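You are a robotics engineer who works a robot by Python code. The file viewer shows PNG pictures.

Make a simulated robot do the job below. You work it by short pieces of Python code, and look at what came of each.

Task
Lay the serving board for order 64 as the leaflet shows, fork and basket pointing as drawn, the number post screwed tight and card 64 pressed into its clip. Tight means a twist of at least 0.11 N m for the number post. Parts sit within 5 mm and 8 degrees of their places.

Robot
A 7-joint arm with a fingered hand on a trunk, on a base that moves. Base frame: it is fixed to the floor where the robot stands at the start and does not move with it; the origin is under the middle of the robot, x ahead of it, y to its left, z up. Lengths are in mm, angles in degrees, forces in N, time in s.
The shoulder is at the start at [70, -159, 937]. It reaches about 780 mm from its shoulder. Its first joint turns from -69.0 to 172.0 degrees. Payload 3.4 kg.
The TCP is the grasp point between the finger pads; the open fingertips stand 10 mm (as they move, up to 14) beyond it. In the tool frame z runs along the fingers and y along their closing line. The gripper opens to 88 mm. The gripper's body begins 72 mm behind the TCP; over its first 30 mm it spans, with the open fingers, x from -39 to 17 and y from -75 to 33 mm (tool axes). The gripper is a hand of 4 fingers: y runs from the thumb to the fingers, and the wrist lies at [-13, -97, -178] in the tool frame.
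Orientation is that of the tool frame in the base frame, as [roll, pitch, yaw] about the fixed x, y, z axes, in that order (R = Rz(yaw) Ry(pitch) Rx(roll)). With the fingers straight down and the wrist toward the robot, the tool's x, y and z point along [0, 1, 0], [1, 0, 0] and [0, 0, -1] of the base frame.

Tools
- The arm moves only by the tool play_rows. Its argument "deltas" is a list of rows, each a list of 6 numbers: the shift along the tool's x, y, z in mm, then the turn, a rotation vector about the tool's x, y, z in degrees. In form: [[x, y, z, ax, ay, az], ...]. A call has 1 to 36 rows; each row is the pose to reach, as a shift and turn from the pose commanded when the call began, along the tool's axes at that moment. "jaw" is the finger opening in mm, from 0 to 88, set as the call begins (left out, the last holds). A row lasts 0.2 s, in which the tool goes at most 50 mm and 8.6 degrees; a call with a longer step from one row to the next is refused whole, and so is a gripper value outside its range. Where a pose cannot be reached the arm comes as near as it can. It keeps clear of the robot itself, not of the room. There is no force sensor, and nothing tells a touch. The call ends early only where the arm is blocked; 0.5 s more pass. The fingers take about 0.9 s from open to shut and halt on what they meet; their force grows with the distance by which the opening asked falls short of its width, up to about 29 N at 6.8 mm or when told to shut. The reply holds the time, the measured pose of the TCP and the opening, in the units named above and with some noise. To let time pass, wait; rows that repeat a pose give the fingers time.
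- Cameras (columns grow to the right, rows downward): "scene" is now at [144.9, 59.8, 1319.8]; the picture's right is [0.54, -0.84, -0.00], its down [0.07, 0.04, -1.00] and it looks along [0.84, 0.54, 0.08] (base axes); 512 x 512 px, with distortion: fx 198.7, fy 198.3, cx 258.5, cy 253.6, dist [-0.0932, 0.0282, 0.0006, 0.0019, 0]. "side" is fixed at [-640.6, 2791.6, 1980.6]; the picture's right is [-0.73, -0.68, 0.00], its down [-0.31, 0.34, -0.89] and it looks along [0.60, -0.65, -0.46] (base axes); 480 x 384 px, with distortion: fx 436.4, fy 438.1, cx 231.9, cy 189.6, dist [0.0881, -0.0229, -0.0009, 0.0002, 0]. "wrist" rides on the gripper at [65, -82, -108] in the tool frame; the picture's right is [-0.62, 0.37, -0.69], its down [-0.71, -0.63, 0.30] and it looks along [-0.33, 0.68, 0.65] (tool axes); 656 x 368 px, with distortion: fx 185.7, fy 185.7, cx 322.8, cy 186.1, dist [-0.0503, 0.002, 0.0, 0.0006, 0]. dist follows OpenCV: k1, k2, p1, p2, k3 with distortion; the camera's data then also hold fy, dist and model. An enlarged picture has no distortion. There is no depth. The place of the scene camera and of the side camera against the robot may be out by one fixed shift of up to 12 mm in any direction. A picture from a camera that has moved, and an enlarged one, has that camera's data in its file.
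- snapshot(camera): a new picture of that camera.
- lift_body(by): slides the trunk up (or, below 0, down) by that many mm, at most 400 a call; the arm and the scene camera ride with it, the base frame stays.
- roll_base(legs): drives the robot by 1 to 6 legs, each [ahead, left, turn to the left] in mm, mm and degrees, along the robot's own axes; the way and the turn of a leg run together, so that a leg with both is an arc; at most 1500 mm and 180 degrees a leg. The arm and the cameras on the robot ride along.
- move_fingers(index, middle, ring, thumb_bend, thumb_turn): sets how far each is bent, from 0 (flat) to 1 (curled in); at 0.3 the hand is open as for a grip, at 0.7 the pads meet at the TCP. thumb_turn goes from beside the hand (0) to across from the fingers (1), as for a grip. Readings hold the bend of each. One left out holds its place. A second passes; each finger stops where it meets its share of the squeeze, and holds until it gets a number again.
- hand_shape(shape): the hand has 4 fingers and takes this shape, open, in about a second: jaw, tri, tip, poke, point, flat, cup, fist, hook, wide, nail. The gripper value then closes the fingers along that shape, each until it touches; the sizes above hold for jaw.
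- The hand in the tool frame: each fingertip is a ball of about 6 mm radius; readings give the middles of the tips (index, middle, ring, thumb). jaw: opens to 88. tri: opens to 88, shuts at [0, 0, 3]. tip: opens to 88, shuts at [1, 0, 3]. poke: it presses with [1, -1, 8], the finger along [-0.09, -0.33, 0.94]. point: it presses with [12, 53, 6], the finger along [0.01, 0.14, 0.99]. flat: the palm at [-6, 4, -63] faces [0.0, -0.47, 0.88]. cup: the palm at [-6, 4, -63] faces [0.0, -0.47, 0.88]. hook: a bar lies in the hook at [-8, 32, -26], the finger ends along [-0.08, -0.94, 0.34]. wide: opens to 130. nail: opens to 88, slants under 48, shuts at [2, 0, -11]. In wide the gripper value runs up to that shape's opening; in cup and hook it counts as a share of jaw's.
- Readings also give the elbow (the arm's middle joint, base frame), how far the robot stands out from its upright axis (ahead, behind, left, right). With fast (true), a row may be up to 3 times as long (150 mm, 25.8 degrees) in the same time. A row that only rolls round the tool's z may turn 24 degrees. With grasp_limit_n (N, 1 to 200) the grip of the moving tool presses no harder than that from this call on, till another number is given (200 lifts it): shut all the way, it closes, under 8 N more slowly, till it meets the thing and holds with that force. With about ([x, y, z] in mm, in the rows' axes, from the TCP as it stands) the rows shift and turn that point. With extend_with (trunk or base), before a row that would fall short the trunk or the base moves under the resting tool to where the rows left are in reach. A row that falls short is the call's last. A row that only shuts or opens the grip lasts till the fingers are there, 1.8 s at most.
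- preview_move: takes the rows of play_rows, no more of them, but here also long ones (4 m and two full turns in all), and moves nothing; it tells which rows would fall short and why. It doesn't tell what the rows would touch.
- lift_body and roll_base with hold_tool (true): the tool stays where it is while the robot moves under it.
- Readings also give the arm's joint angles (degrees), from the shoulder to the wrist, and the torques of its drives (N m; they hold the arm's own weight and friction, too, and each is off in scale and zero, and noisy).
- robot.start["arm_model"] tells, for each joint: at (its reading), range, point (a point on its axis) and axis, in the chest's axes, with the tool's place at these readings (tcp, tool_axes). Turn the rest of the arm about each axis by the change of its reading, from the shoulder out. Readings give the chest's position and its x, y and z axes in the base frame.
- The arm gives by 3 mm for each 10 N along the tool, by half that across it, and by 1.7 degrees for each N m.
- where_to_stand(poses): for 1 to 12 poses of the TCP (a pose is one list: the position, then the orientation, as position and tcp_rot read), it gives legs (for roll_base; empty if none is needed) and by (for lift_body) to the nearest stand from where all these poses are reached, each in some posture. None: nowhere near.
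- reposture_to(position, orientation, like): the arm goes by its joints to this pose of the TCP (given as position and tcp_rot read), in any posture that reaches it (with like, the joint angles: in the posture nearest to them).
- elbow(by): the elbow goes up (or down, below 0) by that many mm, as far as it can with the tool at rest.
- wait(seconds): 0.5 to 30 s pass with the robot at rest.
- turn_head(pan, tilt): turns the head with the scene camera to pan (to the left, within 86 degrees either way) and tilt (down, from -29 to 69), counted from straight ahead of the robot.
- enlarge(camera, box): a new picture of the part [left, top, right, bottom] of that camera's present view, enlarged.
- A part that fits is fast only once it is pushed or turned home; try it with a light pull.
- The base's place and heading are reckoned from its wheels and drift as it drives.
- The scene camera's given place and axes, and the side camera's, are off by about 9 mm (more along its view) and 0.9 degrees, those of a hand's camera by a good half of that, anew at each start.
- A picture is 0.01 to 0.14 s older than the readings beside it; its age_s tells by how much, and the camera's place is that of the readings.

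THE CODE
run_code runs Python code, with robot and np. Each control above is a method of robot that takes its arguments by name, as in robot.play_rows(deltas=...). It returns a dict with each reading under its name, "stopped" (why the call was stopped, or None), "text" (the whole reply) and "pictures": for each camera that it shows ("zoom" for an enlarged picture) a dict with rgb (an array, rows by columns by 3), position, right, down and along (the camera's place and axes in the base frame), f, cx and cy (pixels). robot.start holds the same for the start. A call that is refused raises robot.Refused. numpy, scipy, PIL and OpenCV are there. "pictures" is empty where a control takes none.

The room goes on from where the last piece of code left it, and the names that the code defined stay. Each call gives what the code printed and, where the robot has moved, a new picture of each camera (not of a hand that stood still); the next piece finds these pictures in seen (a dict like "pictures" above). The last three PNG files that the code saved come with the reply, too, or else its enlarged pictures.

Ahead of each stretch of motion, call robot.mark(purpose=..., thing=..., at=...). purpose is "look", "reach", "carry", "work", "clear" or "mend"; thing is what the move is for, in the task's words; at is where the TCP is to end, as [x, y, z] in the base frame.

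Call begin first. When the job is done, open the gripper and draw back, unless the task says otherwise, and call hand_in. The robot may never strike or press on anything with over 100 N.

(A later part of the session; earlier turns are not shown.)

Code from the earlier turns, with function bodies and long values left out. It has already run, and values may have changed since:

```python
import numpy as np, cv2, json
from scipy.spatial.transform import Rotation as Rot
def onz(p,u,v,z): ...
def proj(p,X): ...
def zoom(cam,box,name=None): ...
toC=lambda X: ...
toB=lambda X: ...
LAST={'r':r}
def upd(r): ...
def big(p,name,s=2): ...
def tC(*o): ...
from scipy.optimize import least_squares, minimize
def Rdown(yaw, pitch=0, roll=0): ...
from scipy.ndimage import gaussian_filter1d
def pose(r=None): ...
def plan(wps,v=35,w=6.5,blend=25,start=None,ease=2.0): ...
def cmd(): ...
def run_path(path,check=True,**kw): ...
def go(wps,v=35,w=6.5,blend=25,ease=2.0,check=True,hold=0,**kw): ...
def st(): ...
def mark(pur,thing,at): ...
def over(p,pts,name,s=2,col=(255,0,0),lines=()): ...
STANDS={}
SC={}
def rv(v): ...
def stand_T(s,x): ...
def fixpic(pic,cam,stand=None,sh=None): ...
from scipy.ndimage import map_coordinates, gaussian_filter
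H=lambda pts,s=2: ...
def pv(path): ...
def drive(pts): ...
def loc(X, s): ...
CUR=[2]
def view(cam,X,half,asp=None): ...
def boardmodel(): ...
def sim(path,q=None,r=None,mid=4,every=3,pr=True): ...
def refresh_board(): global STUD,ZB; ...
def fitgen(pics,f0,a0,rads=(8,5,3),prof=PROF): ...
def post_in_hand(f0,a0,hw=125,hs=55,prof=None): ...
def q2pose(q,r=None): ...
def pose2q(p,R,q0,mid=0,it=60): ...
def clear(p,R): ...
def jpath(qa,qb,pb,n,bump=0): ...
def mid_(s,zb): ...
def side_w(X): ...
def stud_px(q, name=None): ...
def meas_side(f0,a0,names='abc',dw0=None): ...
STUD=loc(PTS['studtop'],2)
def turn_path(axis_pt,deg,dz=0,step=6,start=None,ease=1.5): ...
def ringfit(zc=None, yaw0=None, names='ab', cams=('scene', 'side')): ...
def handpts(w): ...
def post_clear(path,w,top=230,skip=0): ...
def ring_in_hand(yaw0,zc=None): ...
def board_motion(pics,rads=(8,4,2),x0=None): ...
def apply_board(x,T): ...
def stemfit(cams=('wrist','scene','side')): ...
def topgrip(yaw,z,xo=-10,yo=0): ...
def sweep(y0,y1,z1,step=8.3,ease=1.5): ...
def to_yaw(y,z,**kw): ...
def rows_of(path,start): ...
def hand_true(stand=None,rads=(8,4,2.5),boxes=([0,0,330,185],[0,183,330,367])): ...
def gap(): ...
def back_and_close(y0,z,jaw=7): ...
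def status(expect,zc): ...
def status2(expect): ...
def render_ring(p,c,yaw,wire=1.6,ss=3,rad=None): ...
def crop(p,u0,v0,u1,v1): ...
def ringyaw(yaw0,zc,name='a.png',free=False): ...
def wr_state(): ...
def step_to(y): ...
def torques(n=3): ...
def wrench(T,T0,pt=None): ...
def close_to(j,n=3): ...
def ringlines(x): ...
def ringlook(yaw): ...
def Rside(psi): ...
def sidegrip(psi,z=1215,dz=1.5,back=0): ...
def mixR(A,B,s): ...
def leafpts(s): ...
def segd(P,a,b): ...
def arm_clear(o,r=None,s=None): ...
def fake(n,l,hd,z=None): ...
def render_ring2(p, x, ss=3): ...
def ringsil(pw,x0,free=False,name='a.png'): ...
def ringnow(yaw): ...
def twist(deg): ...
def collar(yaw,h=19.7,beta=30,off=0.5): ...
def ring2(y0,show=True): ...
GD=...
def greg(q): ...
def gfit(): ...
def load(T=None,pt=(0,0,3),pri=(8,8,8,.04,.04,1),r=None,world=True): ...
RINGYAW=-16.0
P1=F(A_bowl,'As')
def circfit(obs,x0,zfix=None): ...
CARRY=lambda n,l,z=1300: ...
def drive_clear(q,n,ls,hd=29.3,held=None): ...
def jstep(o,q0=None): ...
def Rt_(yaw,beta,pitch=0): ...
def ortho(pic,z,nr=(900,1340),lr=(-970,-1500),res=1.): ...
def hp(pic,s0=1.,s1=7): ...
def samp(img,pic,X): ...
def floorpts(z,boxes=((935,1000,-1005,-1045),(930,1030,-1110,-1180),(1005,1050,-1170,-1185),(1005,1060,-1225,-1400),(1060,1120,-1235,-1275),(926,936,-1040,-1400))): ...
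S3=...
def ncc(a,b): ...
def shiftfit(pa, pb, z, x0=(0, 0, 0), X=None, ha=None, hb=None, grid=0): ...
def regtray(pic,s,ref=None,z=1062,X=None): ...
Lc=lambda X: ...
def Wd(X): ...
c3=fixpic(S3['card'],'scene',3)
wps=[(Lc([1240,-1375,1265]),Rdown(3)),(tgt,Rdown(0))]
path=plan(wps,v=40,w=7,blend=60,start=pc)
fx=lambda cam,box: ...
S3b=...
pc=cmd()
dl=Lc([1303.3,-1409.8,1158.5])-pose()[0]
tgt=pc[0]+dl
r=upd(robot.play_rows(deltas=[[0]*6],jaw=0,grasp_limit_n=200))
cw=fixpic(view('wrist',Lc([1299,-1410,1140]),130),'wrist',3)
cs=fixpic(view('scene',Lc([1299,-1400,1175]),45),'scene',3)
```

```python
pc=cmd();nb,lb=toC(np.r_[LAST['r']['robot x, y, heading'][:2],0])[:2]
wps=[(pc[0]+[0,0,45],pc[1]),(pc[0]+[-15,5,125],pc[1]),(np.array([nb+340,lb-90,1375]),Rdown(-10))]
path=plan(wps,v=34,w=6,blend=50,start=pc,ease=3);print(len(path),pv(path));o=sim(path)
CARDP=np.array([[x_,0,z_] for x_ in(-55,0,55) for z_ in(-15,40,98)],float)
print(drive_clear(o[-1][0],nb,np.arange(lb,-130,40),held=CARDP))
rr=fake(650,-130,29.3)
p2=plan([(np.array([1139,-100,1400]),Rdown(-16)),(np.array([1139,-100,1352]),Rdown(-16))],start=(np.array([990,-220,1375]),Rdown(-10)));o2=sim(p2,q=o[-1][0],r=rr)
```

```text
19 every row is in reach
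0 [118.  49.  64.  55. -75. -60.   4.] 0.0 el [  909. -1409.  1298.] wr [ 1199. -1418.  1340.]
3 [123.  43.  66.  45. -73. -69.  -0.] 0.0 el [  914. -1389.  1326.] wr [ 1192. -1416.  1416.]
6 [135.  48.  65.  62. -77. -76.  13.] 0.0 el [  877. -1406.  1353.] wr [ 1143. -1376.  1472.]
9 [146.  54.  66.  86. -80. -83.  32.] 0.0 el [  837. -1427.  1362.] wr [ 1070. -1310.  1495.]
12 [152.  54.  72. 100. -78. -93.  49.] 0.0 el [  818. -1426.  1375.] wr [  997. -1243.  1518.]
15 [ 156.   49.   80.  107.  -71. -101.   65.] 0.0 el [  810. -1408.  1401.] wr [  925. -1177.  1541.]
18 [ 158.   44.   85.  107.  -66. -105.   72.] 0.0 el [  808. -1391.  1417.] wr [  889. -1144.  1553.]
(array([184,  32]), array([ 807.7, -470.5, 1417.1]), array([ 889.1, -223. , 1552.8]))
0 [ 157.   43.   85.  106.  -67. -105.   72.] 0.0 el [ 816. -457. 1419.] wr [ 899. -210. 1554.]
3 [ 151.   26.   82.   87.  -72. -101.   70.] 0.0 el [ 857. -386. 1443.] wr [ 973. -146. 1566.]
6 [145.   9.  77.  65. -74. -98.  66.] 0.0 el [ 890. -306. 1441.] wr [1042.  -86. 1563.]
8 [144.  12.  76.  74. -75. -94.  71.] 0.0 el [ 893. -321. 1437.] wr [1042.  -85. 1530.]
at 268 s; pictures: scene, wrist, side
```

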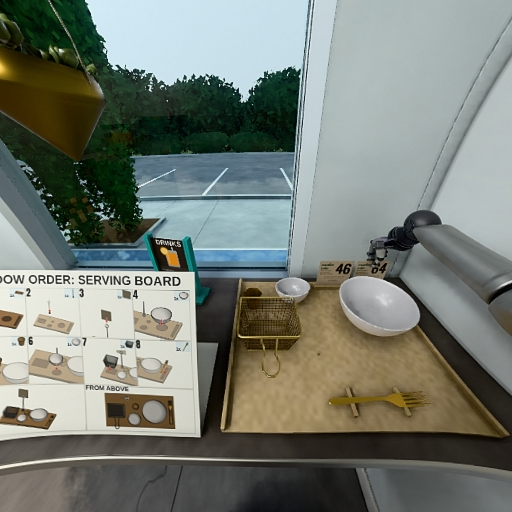

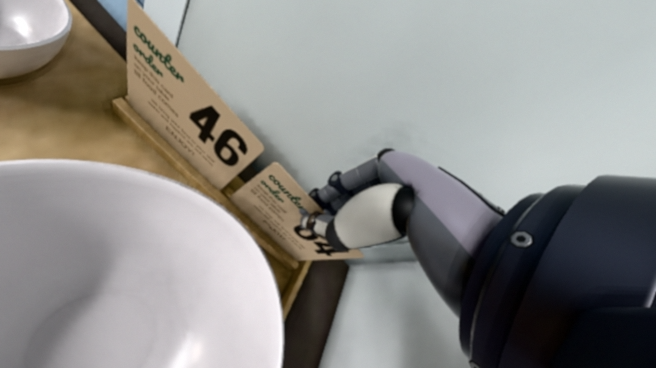

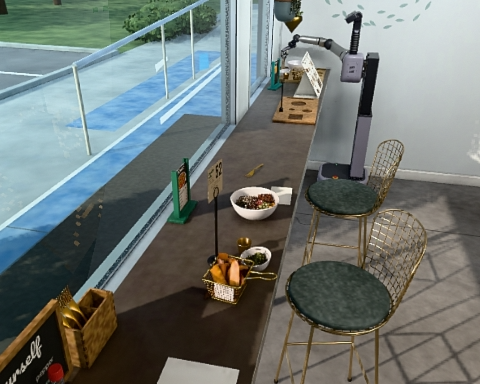

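```python
wps=[(pc[0]+[0,0,45],pc[1]),(pc[0]+[-15,5,125],pc[1]),(np.array([nb+325,lb-135,1380]),Rdown(-8))]
mark('carry','card 64',wps[-1][0])
r=go(wps,v=32,w=6,blend=50,ease=3);print(r['fingertips'])
print(drive_clear(r['joint angles'],nb,np.arange(lb,-130,40),held=CARDP))
pt=pose()[0]
cw=fixpic(view('wrist',pt-[0,0,35],125),'wrist',3);cs=fixpic(view('scene',pt-[0,0,35],75),'scene',3)
big(cw,'a.png');big(cs,'b.png')
```

```text
t 273.0 TCP [  971.2 -1195.3  1380.7] ypr [-7.9 -0.1 -0.1] w 0.1 q [163.5, 52.4, 80.8, 109.4, -64.9, -105.9, 64.0] elbow [  781.6 -1420.8  1397.9] base [  646.4 -1057.9] 29.5 trunk 3.0
[[6.9, 3.1, 3.6], [-7.1, 2.8, 2.2], [-20.1, -3.2, -56.2], [-0.8, -4.6, 0.7]]
(array([184,  49]), array([ 781.2, -500.3, 1398.4]), array([ 874.9, -272.3, 1558.1]))
at 273 s; pictures: scene, wrist, side, a.png, b.png
```

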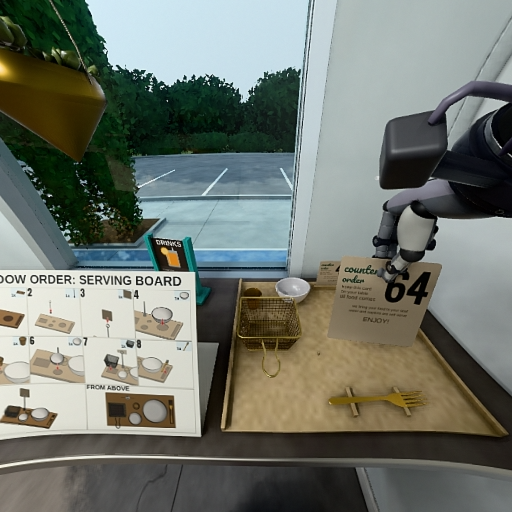

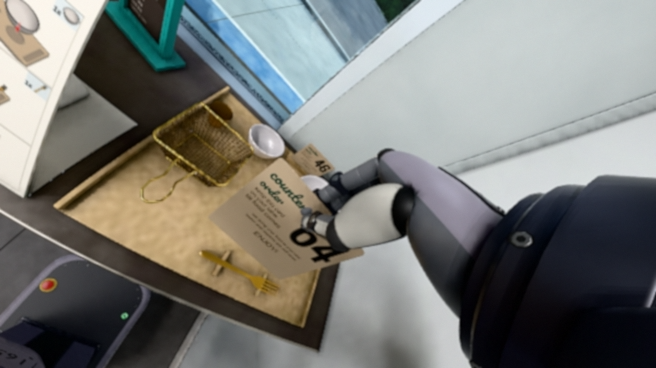

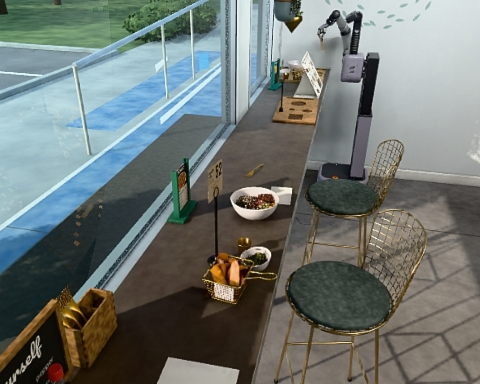

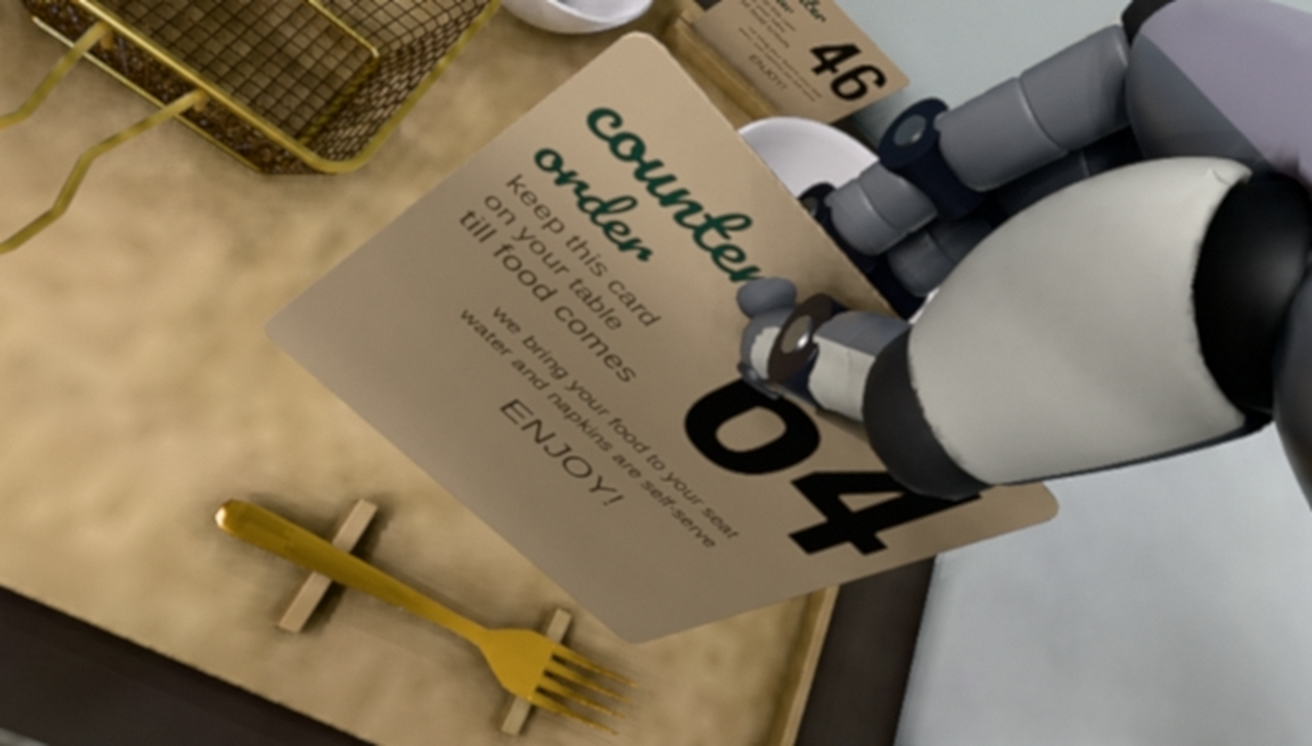

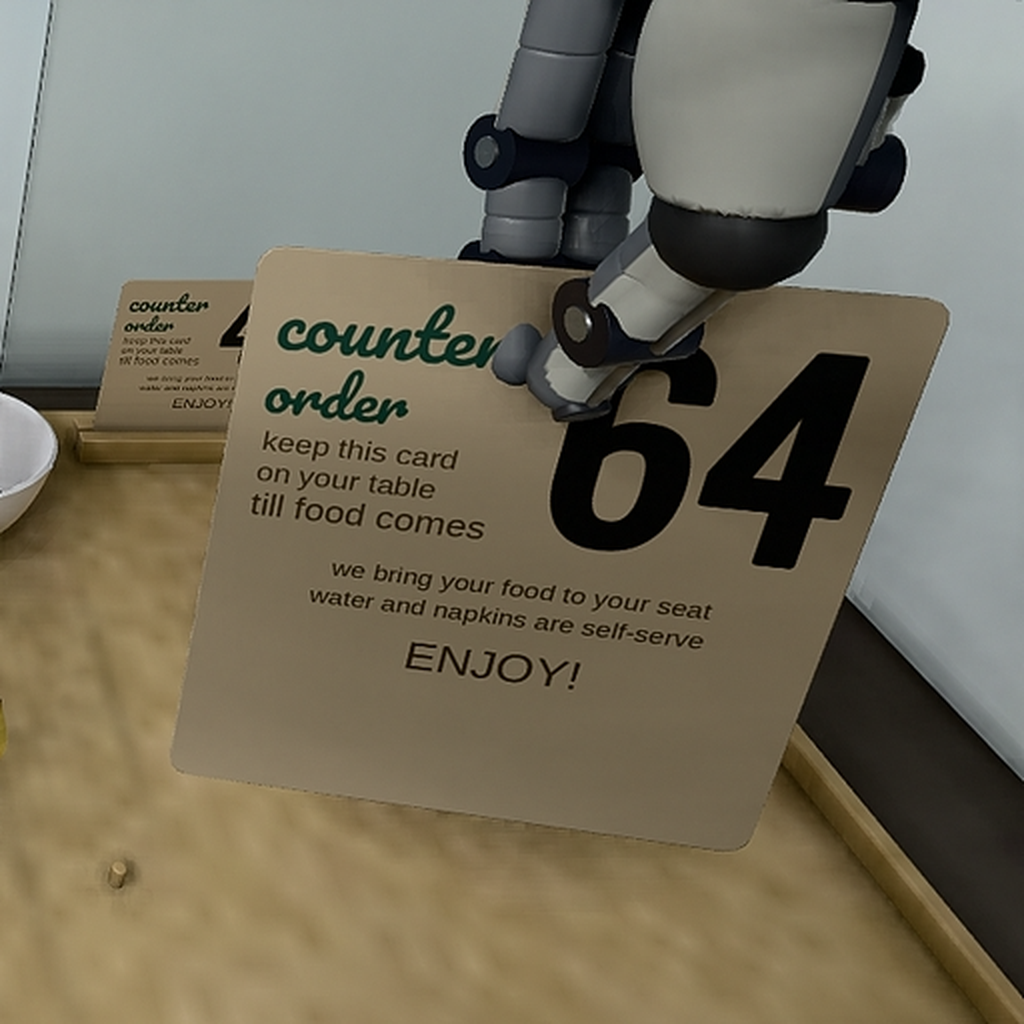

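```python
def cardpts(x,uv):
    # x: centre(3), rotvec(3); card frame: X normal (+n), Y left, Z up
    uv=np.array(uv,float);return x[:3]+np.c_[np.zeros(len(uv)),uv]@rv(x[3:6]).T
CWH=[106.,108.]
def corners(w,h): return [(w/2,h/2),(-w/2,h/2),(-w/2,-h/2),(w/2,-h/2)]
obs=[(cs,H([(262,244),(955,300),(744,854),(168,769)])),(cw,H([(640,22),(1066,513),(632,648),(258,330)]))]
pt,Rt=pose();ptw=Wd(pt)
res=least_squares(lambda x:np.concatenate([(proj(p,toB(cardpts(x,corners(*x[6:]))))-uv).ravel() for p,uv in obs]),np.r_[ptw-[0,0,40],0,0,-8,106,108]);XC=res.x;print(XC.round(1),np.abs(res.fun).max())
def gedge(pic,X,Tn,rad,g=None,thr=1.2):
    g=gaussian_filter(pic['rgb'].astype(float),(0.8,0.8,0)) if g is None else g
    uv=proj(pic,toB(X));t=proj(pic,toB(X+Tn*.5))-uv;t/=np.linalg.norm(t,axis=1)[:,None];n=np.stack([t[:,1],-t[:,0]],1)
    s=np.arange(-rad,rad+.01,.25);Hh,Ww=g.shape[:2];ok=(uv[:,0]>rad+2)&(uv[:,1]>rad+2)&(uv[:,0]<Ww-rad-3)&(uv[:,1]<Hh-rad-3);pr=0
    for k in(-1.5,0,1.5):
        P=uv[:,None]+s[None,:,None]*n[:,None]+k*t[:,None];pr=pr+np.stack([map_coordinates(g[...,c],[P[...,1],P[...,0]],order=1,mode='nearest') for c in range(3)],-1)/3
    d=np.linalg.norm(gaussian_filter1d(pr,2,axis=1,order=1),axis=2)*4;i=d.argmax(1);ok&=(i>0)&(i<len(s)-1)&(d.max(1)>thr)
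    return uv+s[i][:,None]*n,n,ok
def cardfit(pics,x,free=False,rads=(6,3,2),names='ab',pri=None):
    t=np.linspace(-.44,.44,16);U=np.vstack([np.c_[t,t*0+.5],np.c_[t,t*0-.5],np.c_[t*0+.5,t],np.c_[t*0-.5,t]]);TT_=np.vstack([np.tile([0,1,0],(32,1)),np.tile([0,0,1],(32,1))])
    x=np.r_[x[:6],CWH] if not free else np.array(x);x00=x.copy();k=8 if free else 6
    for rad in rads:
        D=[(p,)+gedge(p,cardpts(x,U*x[6:]),TT_@rv(x[3:6]).T,rad) for p in pics]
        def f(y):
            y=np.r_[y,x[k:]];out=[((proj(p,toB(cardpts(y,U*y[6:])))-e)*n).sum(1)[ok]*np.linalg.norm(toC(p['position'])-y[:3])/p['f']/.3 for p,e,n,ok in D]
            return np.concatenate(out+[(y[:6]-x00[:6])/10])
        res=least_squares(f,x[:k],loss='cauchy',f_scale=max(1,rad/3));x=np.r_[res.x,x[k:]]
    for p,nm in zip(pics,names): over(p,[],nm+'.png',lines=[toB(cardpts(x,corners(*x[6:])+corners(*x[6:])[:1]))])
    print('card',x.round(2).tolist(),'med',(np.median(abs(res.fun))*.3).round(2));return x
XC=cardfit([cs,cw],XC,free=True)
def card_in_tool(x,ptw,Rt):
    Rc=rv(x[3:6]);print('ypr',Rot.from_matrix(Rc).as_euler('ZYX',degrees=True).round(1),'bottom mid',(x[:3]-Rc[:,2]*x[7]/2).round(1),'in tool',((x[:3]-Rc[:,2]*x[7]/2-ptw)@Rt).round(1),'top in tool',((x[:3]+Rc[:,2]*x[7]/2-ptw)@Rt).round(1));return (x[:3]-ptw)@Rt,Rt.T@Rc
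CT=card_in_tool(XC,ptw,Rt)
```

```text
[  968.  -1195.7  1341.7     0.5    13.3   -10.    105.    112.9] 1.5642746938949585
card [968.21, -1196.12, 1341.48, 0.71, 13.2, -9.65, 106.06, 113.63] med 0.15
ypr [-9.7 13.2 -0.4] bottom mid [  955.4 -1194.3  1286.2] in tool [ -0.3 -24.   94.5] top in tool [ -0.5   2.1 -16.1]
at 273 s; pictures: a.png, b.png
```

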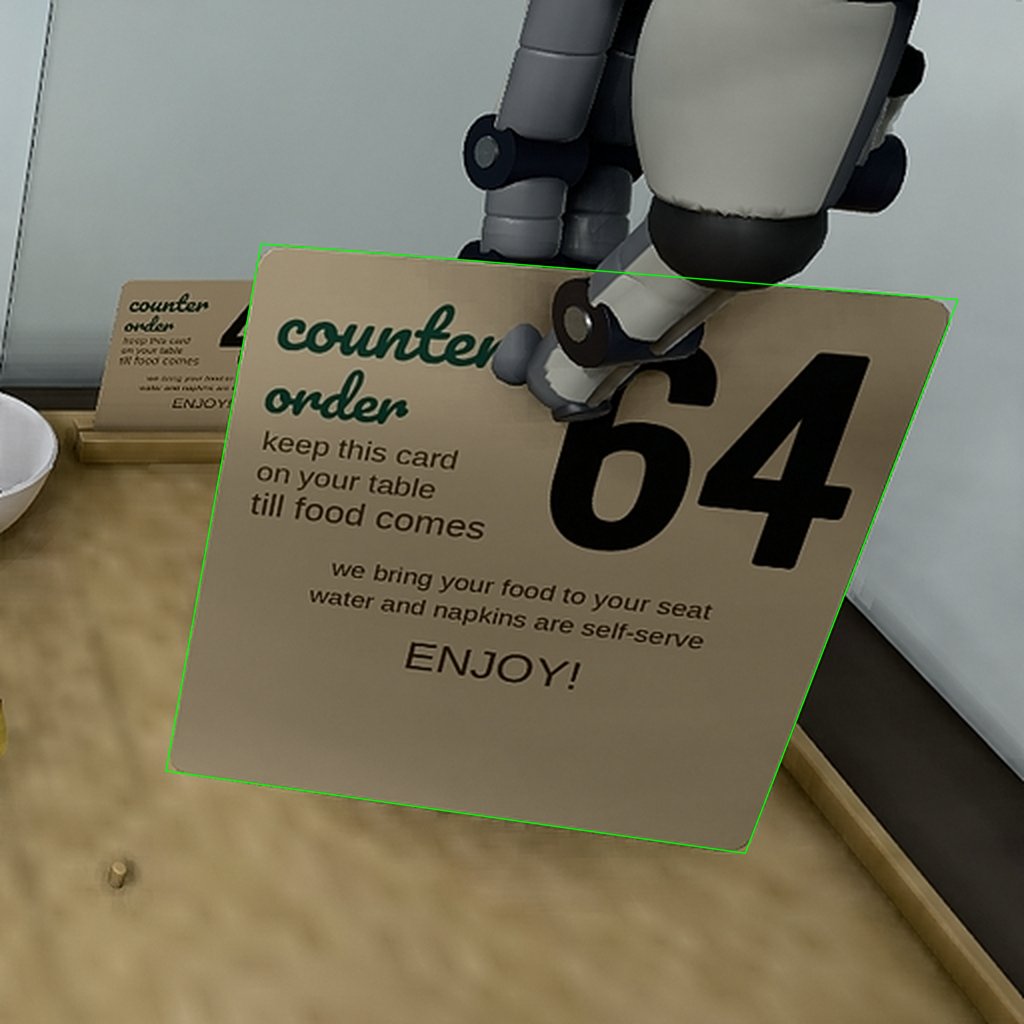

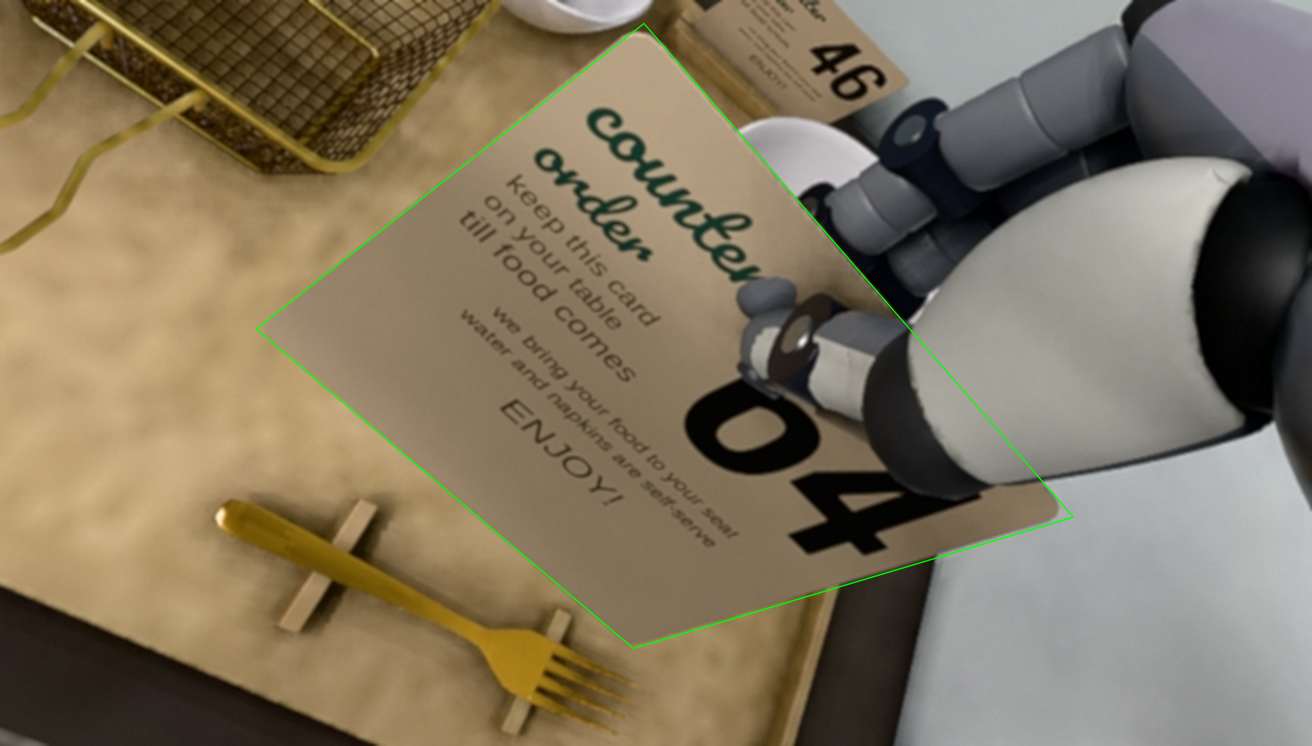

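```python
CWH=list(XC[6:8])
mark('carry','card 64',np.array([970,-270,1380]))
r=drive([(647,-135,29.3)])
def newstand(s):
    STANDS[s]=np.array(LAST['r']['robot x, y, heading']);R,t=stand_T(CUR[0],SC[CUR[0]]);b=np.r_[STANDS[s][:2],0];SC[s]=np.r_[(R@b+t-b)[:2],SC[CUR[0]][2]];CUR[0]=s;refresh_board()
def stand_fix(s,x,c):
    R,t=stand_T(s,SC[s]);Rd=rv([0,0,-x[2]]);cb=toB(c);xb=toB([x[0],x[1],0]);R2=Rd@R;t2=Rd@(t-cb-xb)+cb;b=np.r_[STANDS[s][:2],0];SC[s]=np.r_[(R2@b+t2-b)[:2],SC[s][2]-x[2]];refresh_board()
def regstand(box=[125,290,480,470],name='a.png'):
    raw=zoom('scene',box);s=CUR[0];X,N=boardmodel()
    p=fixpic(raw,'scene',s);g=gaussian_filter(raw['rgb'].astype(float),(1.5,1.5,0));gm=np.sqrt((np.array(np.gradient(g,axis=(0,1)))**2).sum((0,3)));gm=np.minimum(gm,6);c=X.mean(0)
    sc=lambda d:-np.nansum(samp(gm,p,(X-c)@rv([0,0,d[2]]).T+c+[d[0],d[1],0]))
    x0=min(((i,j,k) for i in range(-30,31,3) for j in range(-30,31,3) for k in(-1,-.5,0,.5,1)),key=sc)
    x,T=board_motion([p],rads=(5,3,2),x0=np.r_[x0,0.]);stand_fix(s,x,c)
    p=fixpic(raw,'scene',s);x,T=board_motion([p],rads=(3,2));stand_fix(s,x,c);print('SC',SC[s].round(2).tolist(),'STUD',STUD)
    over(fixpic(raw,'scene',s),toB(X),name)
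newstand(4);regstand()
```

```text
t 278.3 TCP [ 978.6 -259.6 1380.5] ypr [-8.7  0.  -0. ] w 0.1 q [163.5, 52.3, 80.8, 109.4, -65.0, -105.8, 64.0] elbow [ 783.1 -483.  1399.9] base [ 656.  -117.6] 28.7 trunk 3.0
[359.0, 240.0, 262.0, 432.0]
board moved [3.12, 15.03, -0.07, 0.46] med 0.01 224
board moved [0.01, 0.02, 0.0, 0.45] med 0.02 224
SC [11.33, -14.12, 0.16] STUD [1136.8  -95.3 1080. ]
at 278 s; pictures: scene, wrist, side, a.png
```

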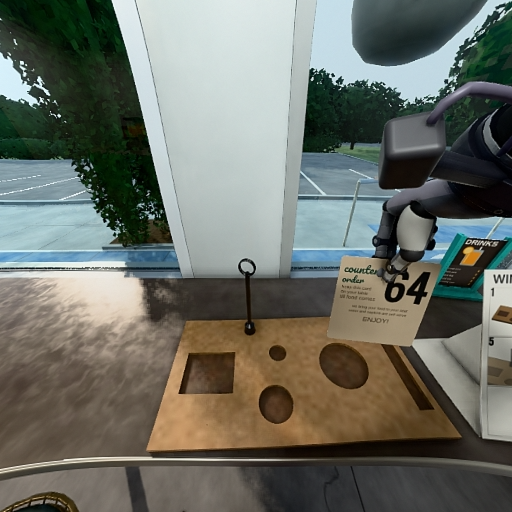

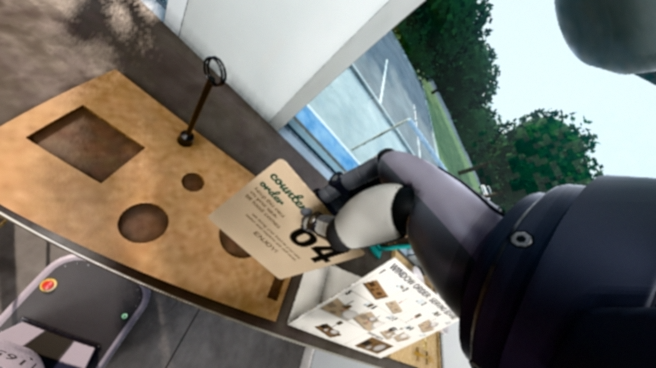

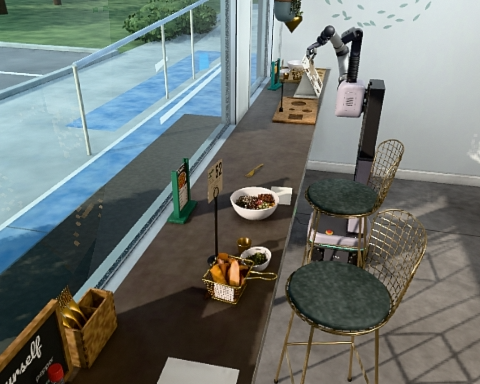

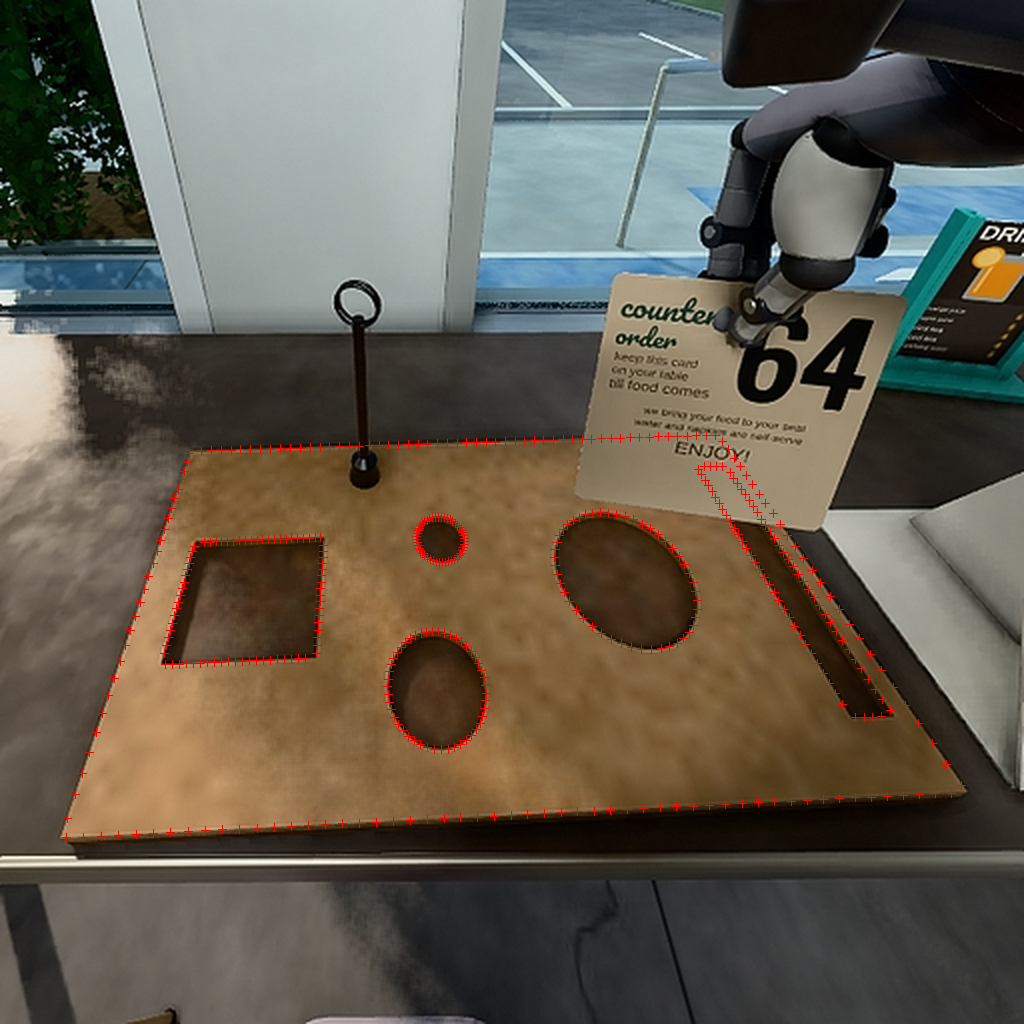

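```python
def toolW():
    p,R=pose();return Wd(p),rv([0,0,SC[CUR[0]][2]])@R
def card_x(CT):
    p,R=toolW();return np.r_[p+R@CT[0],Rot.from_matrix(R@CT[1]).as_rotvec(degrees=True),CWH]
def fv(cam,Xw,half): return fixpic(view(cam,Lc(Xw),half),cam,CUR[0])
x=card_x(CT);cw=fv('wrist',x[:3]+[0,0,5],125);cs=fv('scene',x[:3],75)
XC=cardfit([cs,cw],x,rads=(10,5,2));CT=card_in_tool(XC,*toolW())
def hand_for(Xw,Rw,OT):
    R=rv([0,0,-SC[CUR[0]][2]])@Rw@OT[1].T;return Lc(Xw)-R@OT[0],R
RC0=np.array([1139.9,-111.9,1272.8])
def card_goal(zb,d=(0,0)): return hand_for(np.r_[RC0[:2]+d,zb+CWH[1]/2],rv([0,0,RINGYAW]),CT)
pc=cmd();g1=card_goal(1325);g2=card_goal(1303)
path=plan([(g1[0]+[-35,-15,0],g1[1]),(g1[0],g1[1]),g2],v=30,w=5,blend=40,start=pc,ease=2.5);print(len(path),pv(path));o=sim(path)
mark('carry','card 64',g2[0])
r=run_path(path);st()
x=card_x(CT);cw=fv('wrist',x[:3]-[0,0,15],125);cs=fv('scene',x[:3]-[0,0,20],45);sw=side_w(Lc(x[:3]-[0,0,30]))
XC=cardfit([cs,cw],x,rads=(10,5,2));CT=card_in_tool(XC,*toolW())
u,v=proj(sw,toB(x[:3]-[0,0,30]))[0].round().astype(int);swc=crop(sw,u-70,v-100,u+70,v+80)
over(swc,[],'c.png',s=5,lines=[toB(cardpts(XC,corners(*CWH)+corners(*CWH)[:1]))]+[toB(l) for l in ringlines(np.r_[RC0,RINGYAW,16.5,18.6,2.9,0])])
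```

```text
card [972.21, -276.04, 1340.63, 1.03, 13.32, -10.55, 106.06, 113.63] med 0.2
ypr [-10.6  13.3  -0.2] bottom mid [ 959.3 -273.8 1285.3] in tool [ -0.7 -23.   95.2] top in tool [ -1.2   3.2 -15.4]
12 every row is in reach
0 [ 162.   52.   83.  109.  -66. -106.   65.] 0.0 el [ 790. -481. 1399.] wr [ 883. -253. 1559.]
3 [ 157.   40.   84.  101.  -72. -103.   69.] 0.0 el [ 820. -436. 1428.] wr [ 913. -194. 1565.]
6 [154.  25.  83.  89. -79. -99.  71.] 0.0 el [ 847. -371. 1451.] wr [ 949. -124. 1571.]
9 [149.  13.  80.  76. -84. -95.  70.] 0.0 el [ 873. -317. 1452.] wr [ 996.  -76. 1565.]
11 [148.  13.  79.  77. -85. -93.  71.] 0.0 el [ 877. -317. 1448.] wr [1003.  -73. 1552.]
t 281.8 TCP [1138.3  -94.4 1401.1] ypr [-14.1 -13.3  -0.2] w 0.1 q [151.7, 12.8, 74.3, 77.6, -80.5, -89.7, 71.0] elbow [ 865.1 -314.  1457.4] base [ 656.  -117.5] 28.7 trunk 3.0
card [1140.64, -112.52, 1359.58, -0.03, -0.11, -15.16, 106.06, 113.63] med 0.09
ypr [-15.2  -0.1  -0. ] bottom mid [1140.7 -112.6 1302.8] in tool [ -1.4 -22.7  95.7] top in tool [ -1.8   3.2 -15. ]
at 282 s; pictures: scene, wrist, side, a.png, b.png, c.png
```

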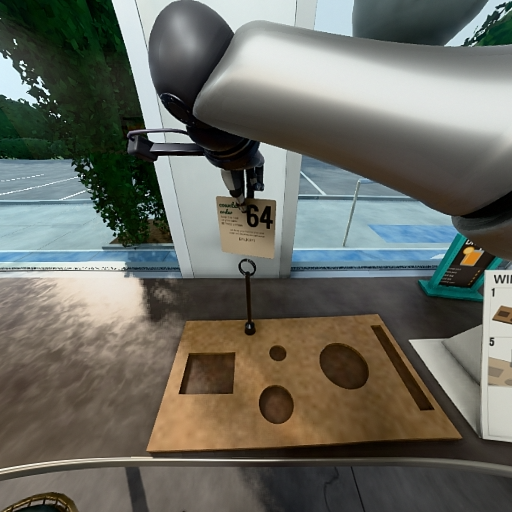

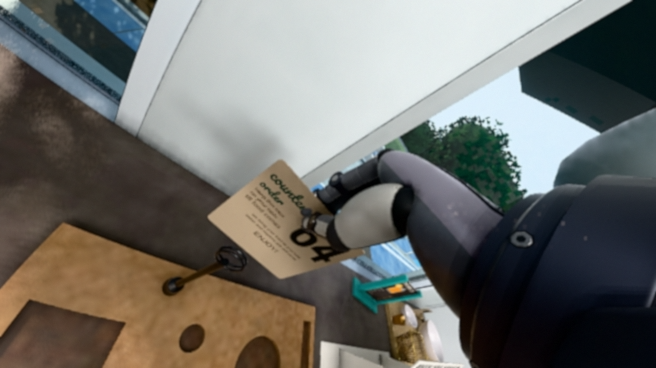

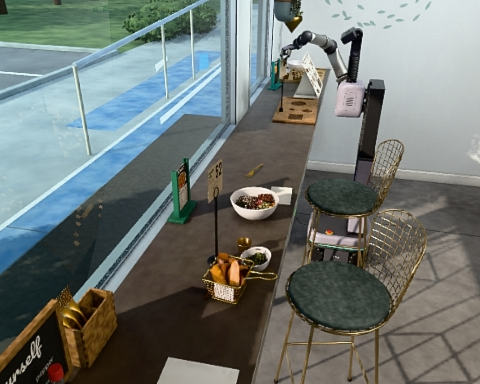

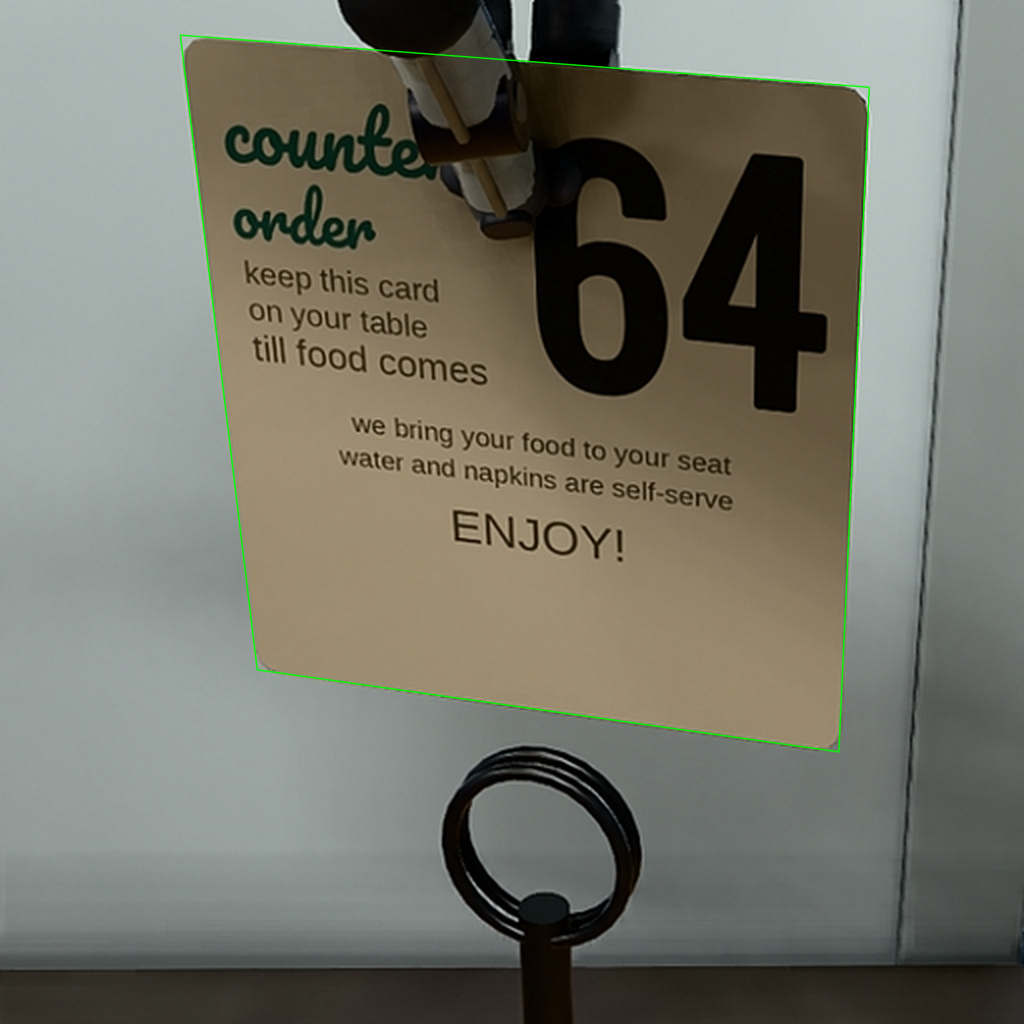

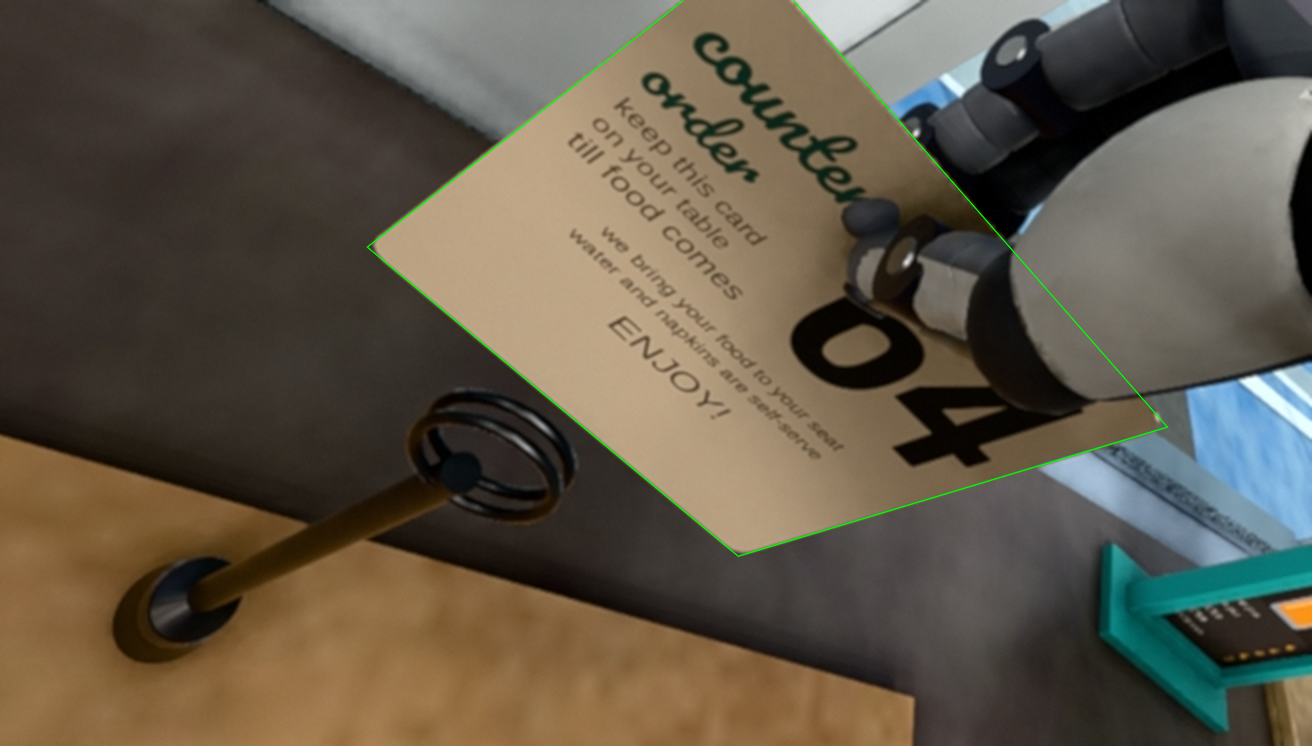

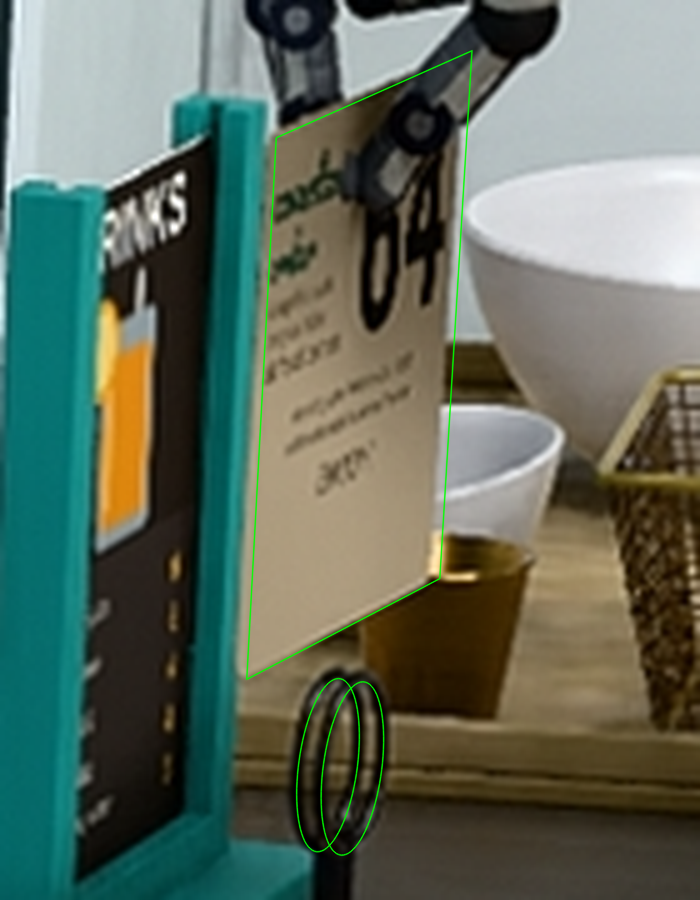

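```python
RX=np.r_[RC0,RINGYAW,16.5,18.6,2.9,0]
def ringreg(p,mask=None,sg=.7):
    X=toB(np.vstack(ringlines(RX)));g=gaussian_filter(np.sqrt(p['rgb'].astype(float).mean(2)+5),sg);uv=proj(p,X)
    if mask is not None: uv=uv[mask(toC(X))]
    f=lambda d:map_coordinates(g,(uv+d).T[::-1],order=1,mode='nearest').mean()
    d0=min(((i,j) for i in np.arange(-8,8.1,1) for j in np.arange(-8,8.1,1)),key=lambda d:f(np.array(d)))
    d=minimize(f,np.array(d0,float),method='Nelder-Mead',options=dict(initial_simplex=np.array(d0)+np.array([[0,0],[.5,0],[0,.5]]),xatol=.02)).x
    q=dict(p);q['cx']=p['cx']+d[0];q['cy']=p['cy']+d[1];print('ring shift px',d.round(2),'mm',(d*np.linalg.norm(toC(p['position'])-RC0)/p['f']).round(2));return q
def card_vs_ring(x,mask=None):
    cw=fv('wrist',x[:3]-[0,0,15],125);cs=fv('scene',x[:3]-[0,0,20],45);sw=side_w(Lc(x[:3]-[0,0,30]))
    cs=ringreg(cs,mask,1.6);cw=ringreg(cw,mask,1.2);sw=ringreg(sw,mask)
    XC=cardfit([cs,cw,sw,sw],x,rads=(6,3,2),names='')
    Rr=rv([0,0,RINGYAW]);Rc=rv(XC[3:6]);bm=XC[:3]-Rc[:,2]*XC[7]/2
    print('bottom mid rel ring centre (normal, along, up)',((bm-RC0)@Rr).round(2),'rot rel (yaw,pitch,roll)',Rot.from_matrix(Rr.T@Rc).as_euler('ZYX',degrees=True).round(1))
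    L=[toB(cardpts(XC,corners(*CWH)+corners(*CWH)[:1]))]+[toB(l) for l in ringlines(RX)]
    u,v=proj(sw,toB(x[:3]-[0,0,30]))[0].round().astype(int);over(crop(sw,u-70,v-100,u+70,v+80),[],'c.png',s=5,lines=L)
    over(cs,[],'a.png',lines=L);over(cw,[],'b.png',lines=L);return XC,(bm-RC0)@Rr,(cs,cw,sw)
XC,off,pics=card_vs_ring(XC)
```

```text
ring shift px [0.  0.9] mm [0.  0.3]
ring shift px [1.8 1.3] mm [1.  0.7]
ring shift px [-0.2 -1.1] mm [-0.3 -1.2]
card [1142.0, -112.26, 1358.47, 0.03, 0.47, -15.37, 106.06, 113.63] med 0.29
bottom mid rel ring centre (normal, along, up) [ 1.6  0.2 28.9] rot rel (yaw,pitch,roll) [ 0.6  0.5 -0. ]
at 282 s; pictures: c.png, a.png, b.png
```

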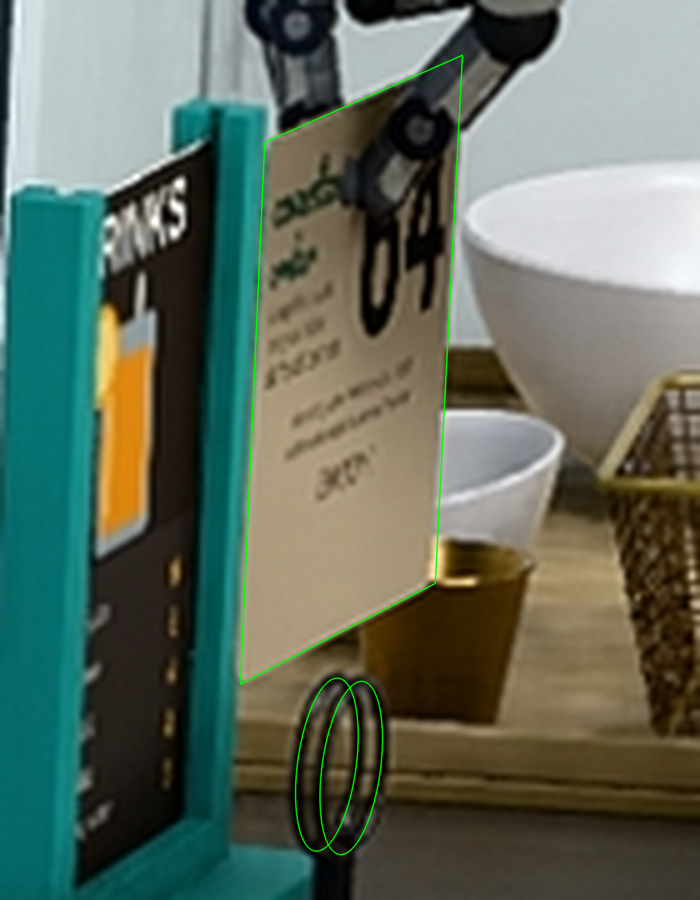

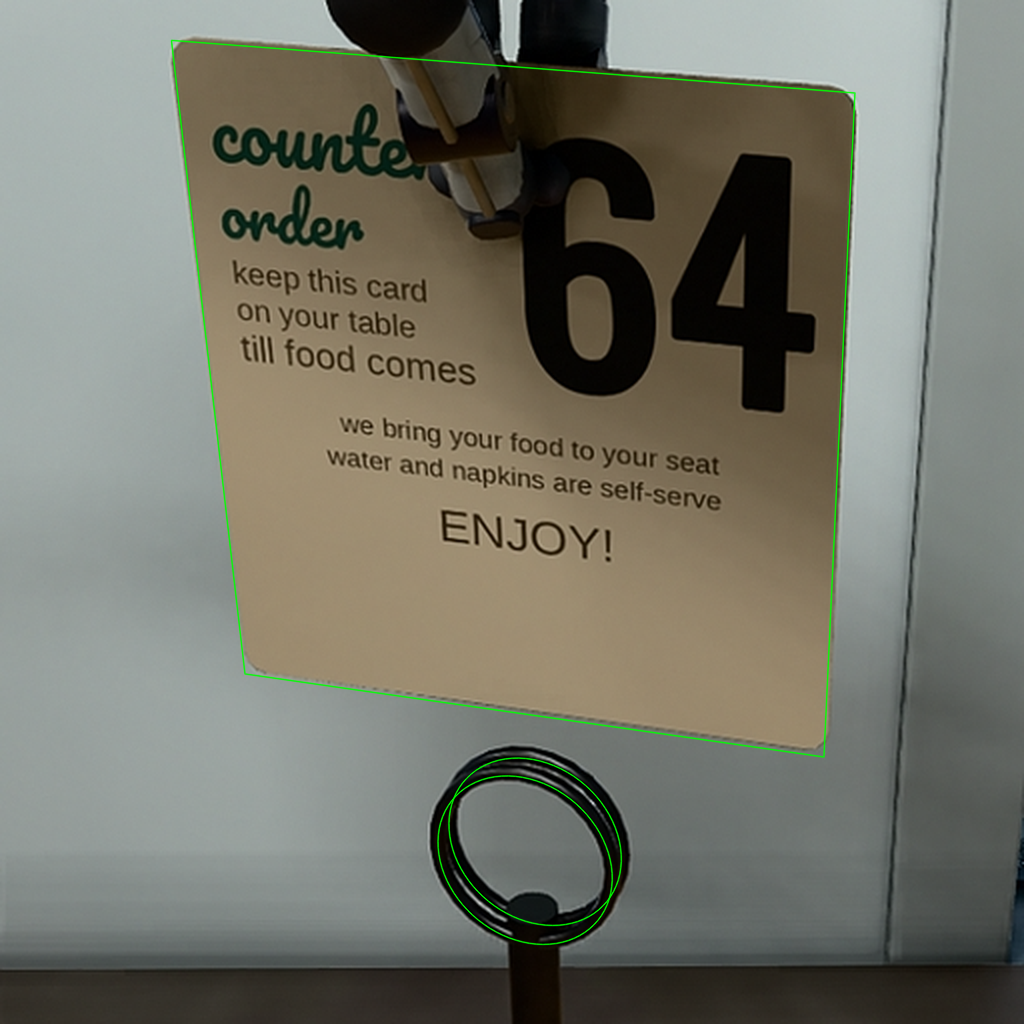

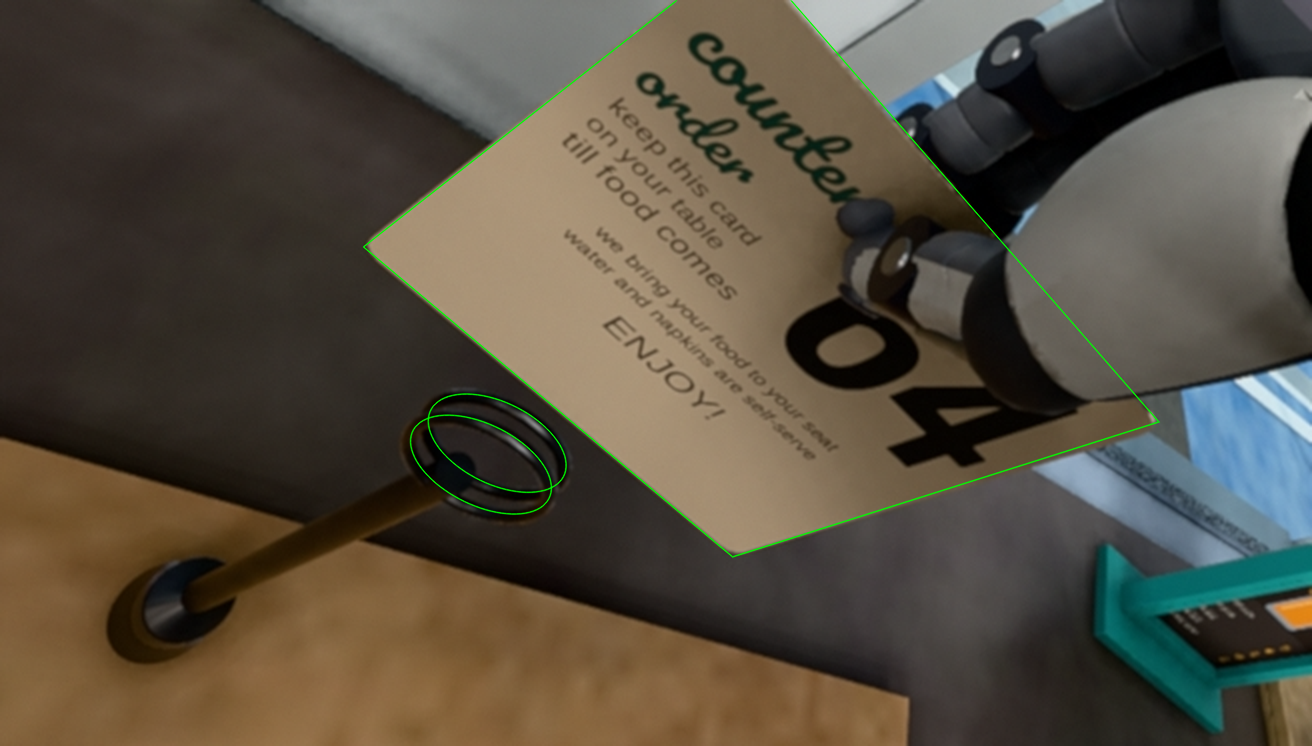

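```python
TQ0=np.array(LAST['r']['joint torques']);GD.append((LAST['r']['joint angles'],TQ0.tolist()))
nrm=rv([0,0,RINGYAW])[:,0];pc=cmd();Rn=rv([0,0,-.6])@pc[1];p1=pc[0]-1.4*nrm-[0,0,5]
mark('work','card 64',p1-[0,0,9])
r=go([(p1,Rn),(p1-[0,0,9],Rn)],v=5,blend=2,ease=1.5);print(r['joint torques'],TQ0)
x=card_x(CT);XC,off,pics=card_vs_ring(x,mask=lambda X:X[:,2]<RC0[2]+5)
```

```text
t 283.2 TCP [1135.9  -95.  1386.3] ypr [-14.6 -13.3  -0.2] w 0.1 q [151.8, 13.7, 73.5, 81.2, -80.6, -88.8, 74.0] elbow [ 862.8 -320.6 1456.3] base [ 656.  -117.5] 28.7 trunk 3.0
[7.78, 3.02, 4.63, -2.88, -0.43, 0.29, 0.11] [ 7.9  3.1  4.7 -2.8 -0.4  0.2  0. ]
ring shift px [-0.   0.2] mm [-0.   0.1]
ring shift px [ 3.1 -0.2] mm [ 1.6 -0.1]
ring shift px [-0.  -1.8] mm [-0. -2.]
card [1139.59, -112.16, 1344.48, 0.02, -0.01, -16.37, 106.06, 113.63] med 0.26
bottom mid rel ring centre (normal, along, up) [-0.2 -0.3 14.9] rot rel (yaw,pitch,roll) [-0.4 -0.   0. ]
at 283 s; pictures: scene, wrist, side, c.png, a.png, b.png
```

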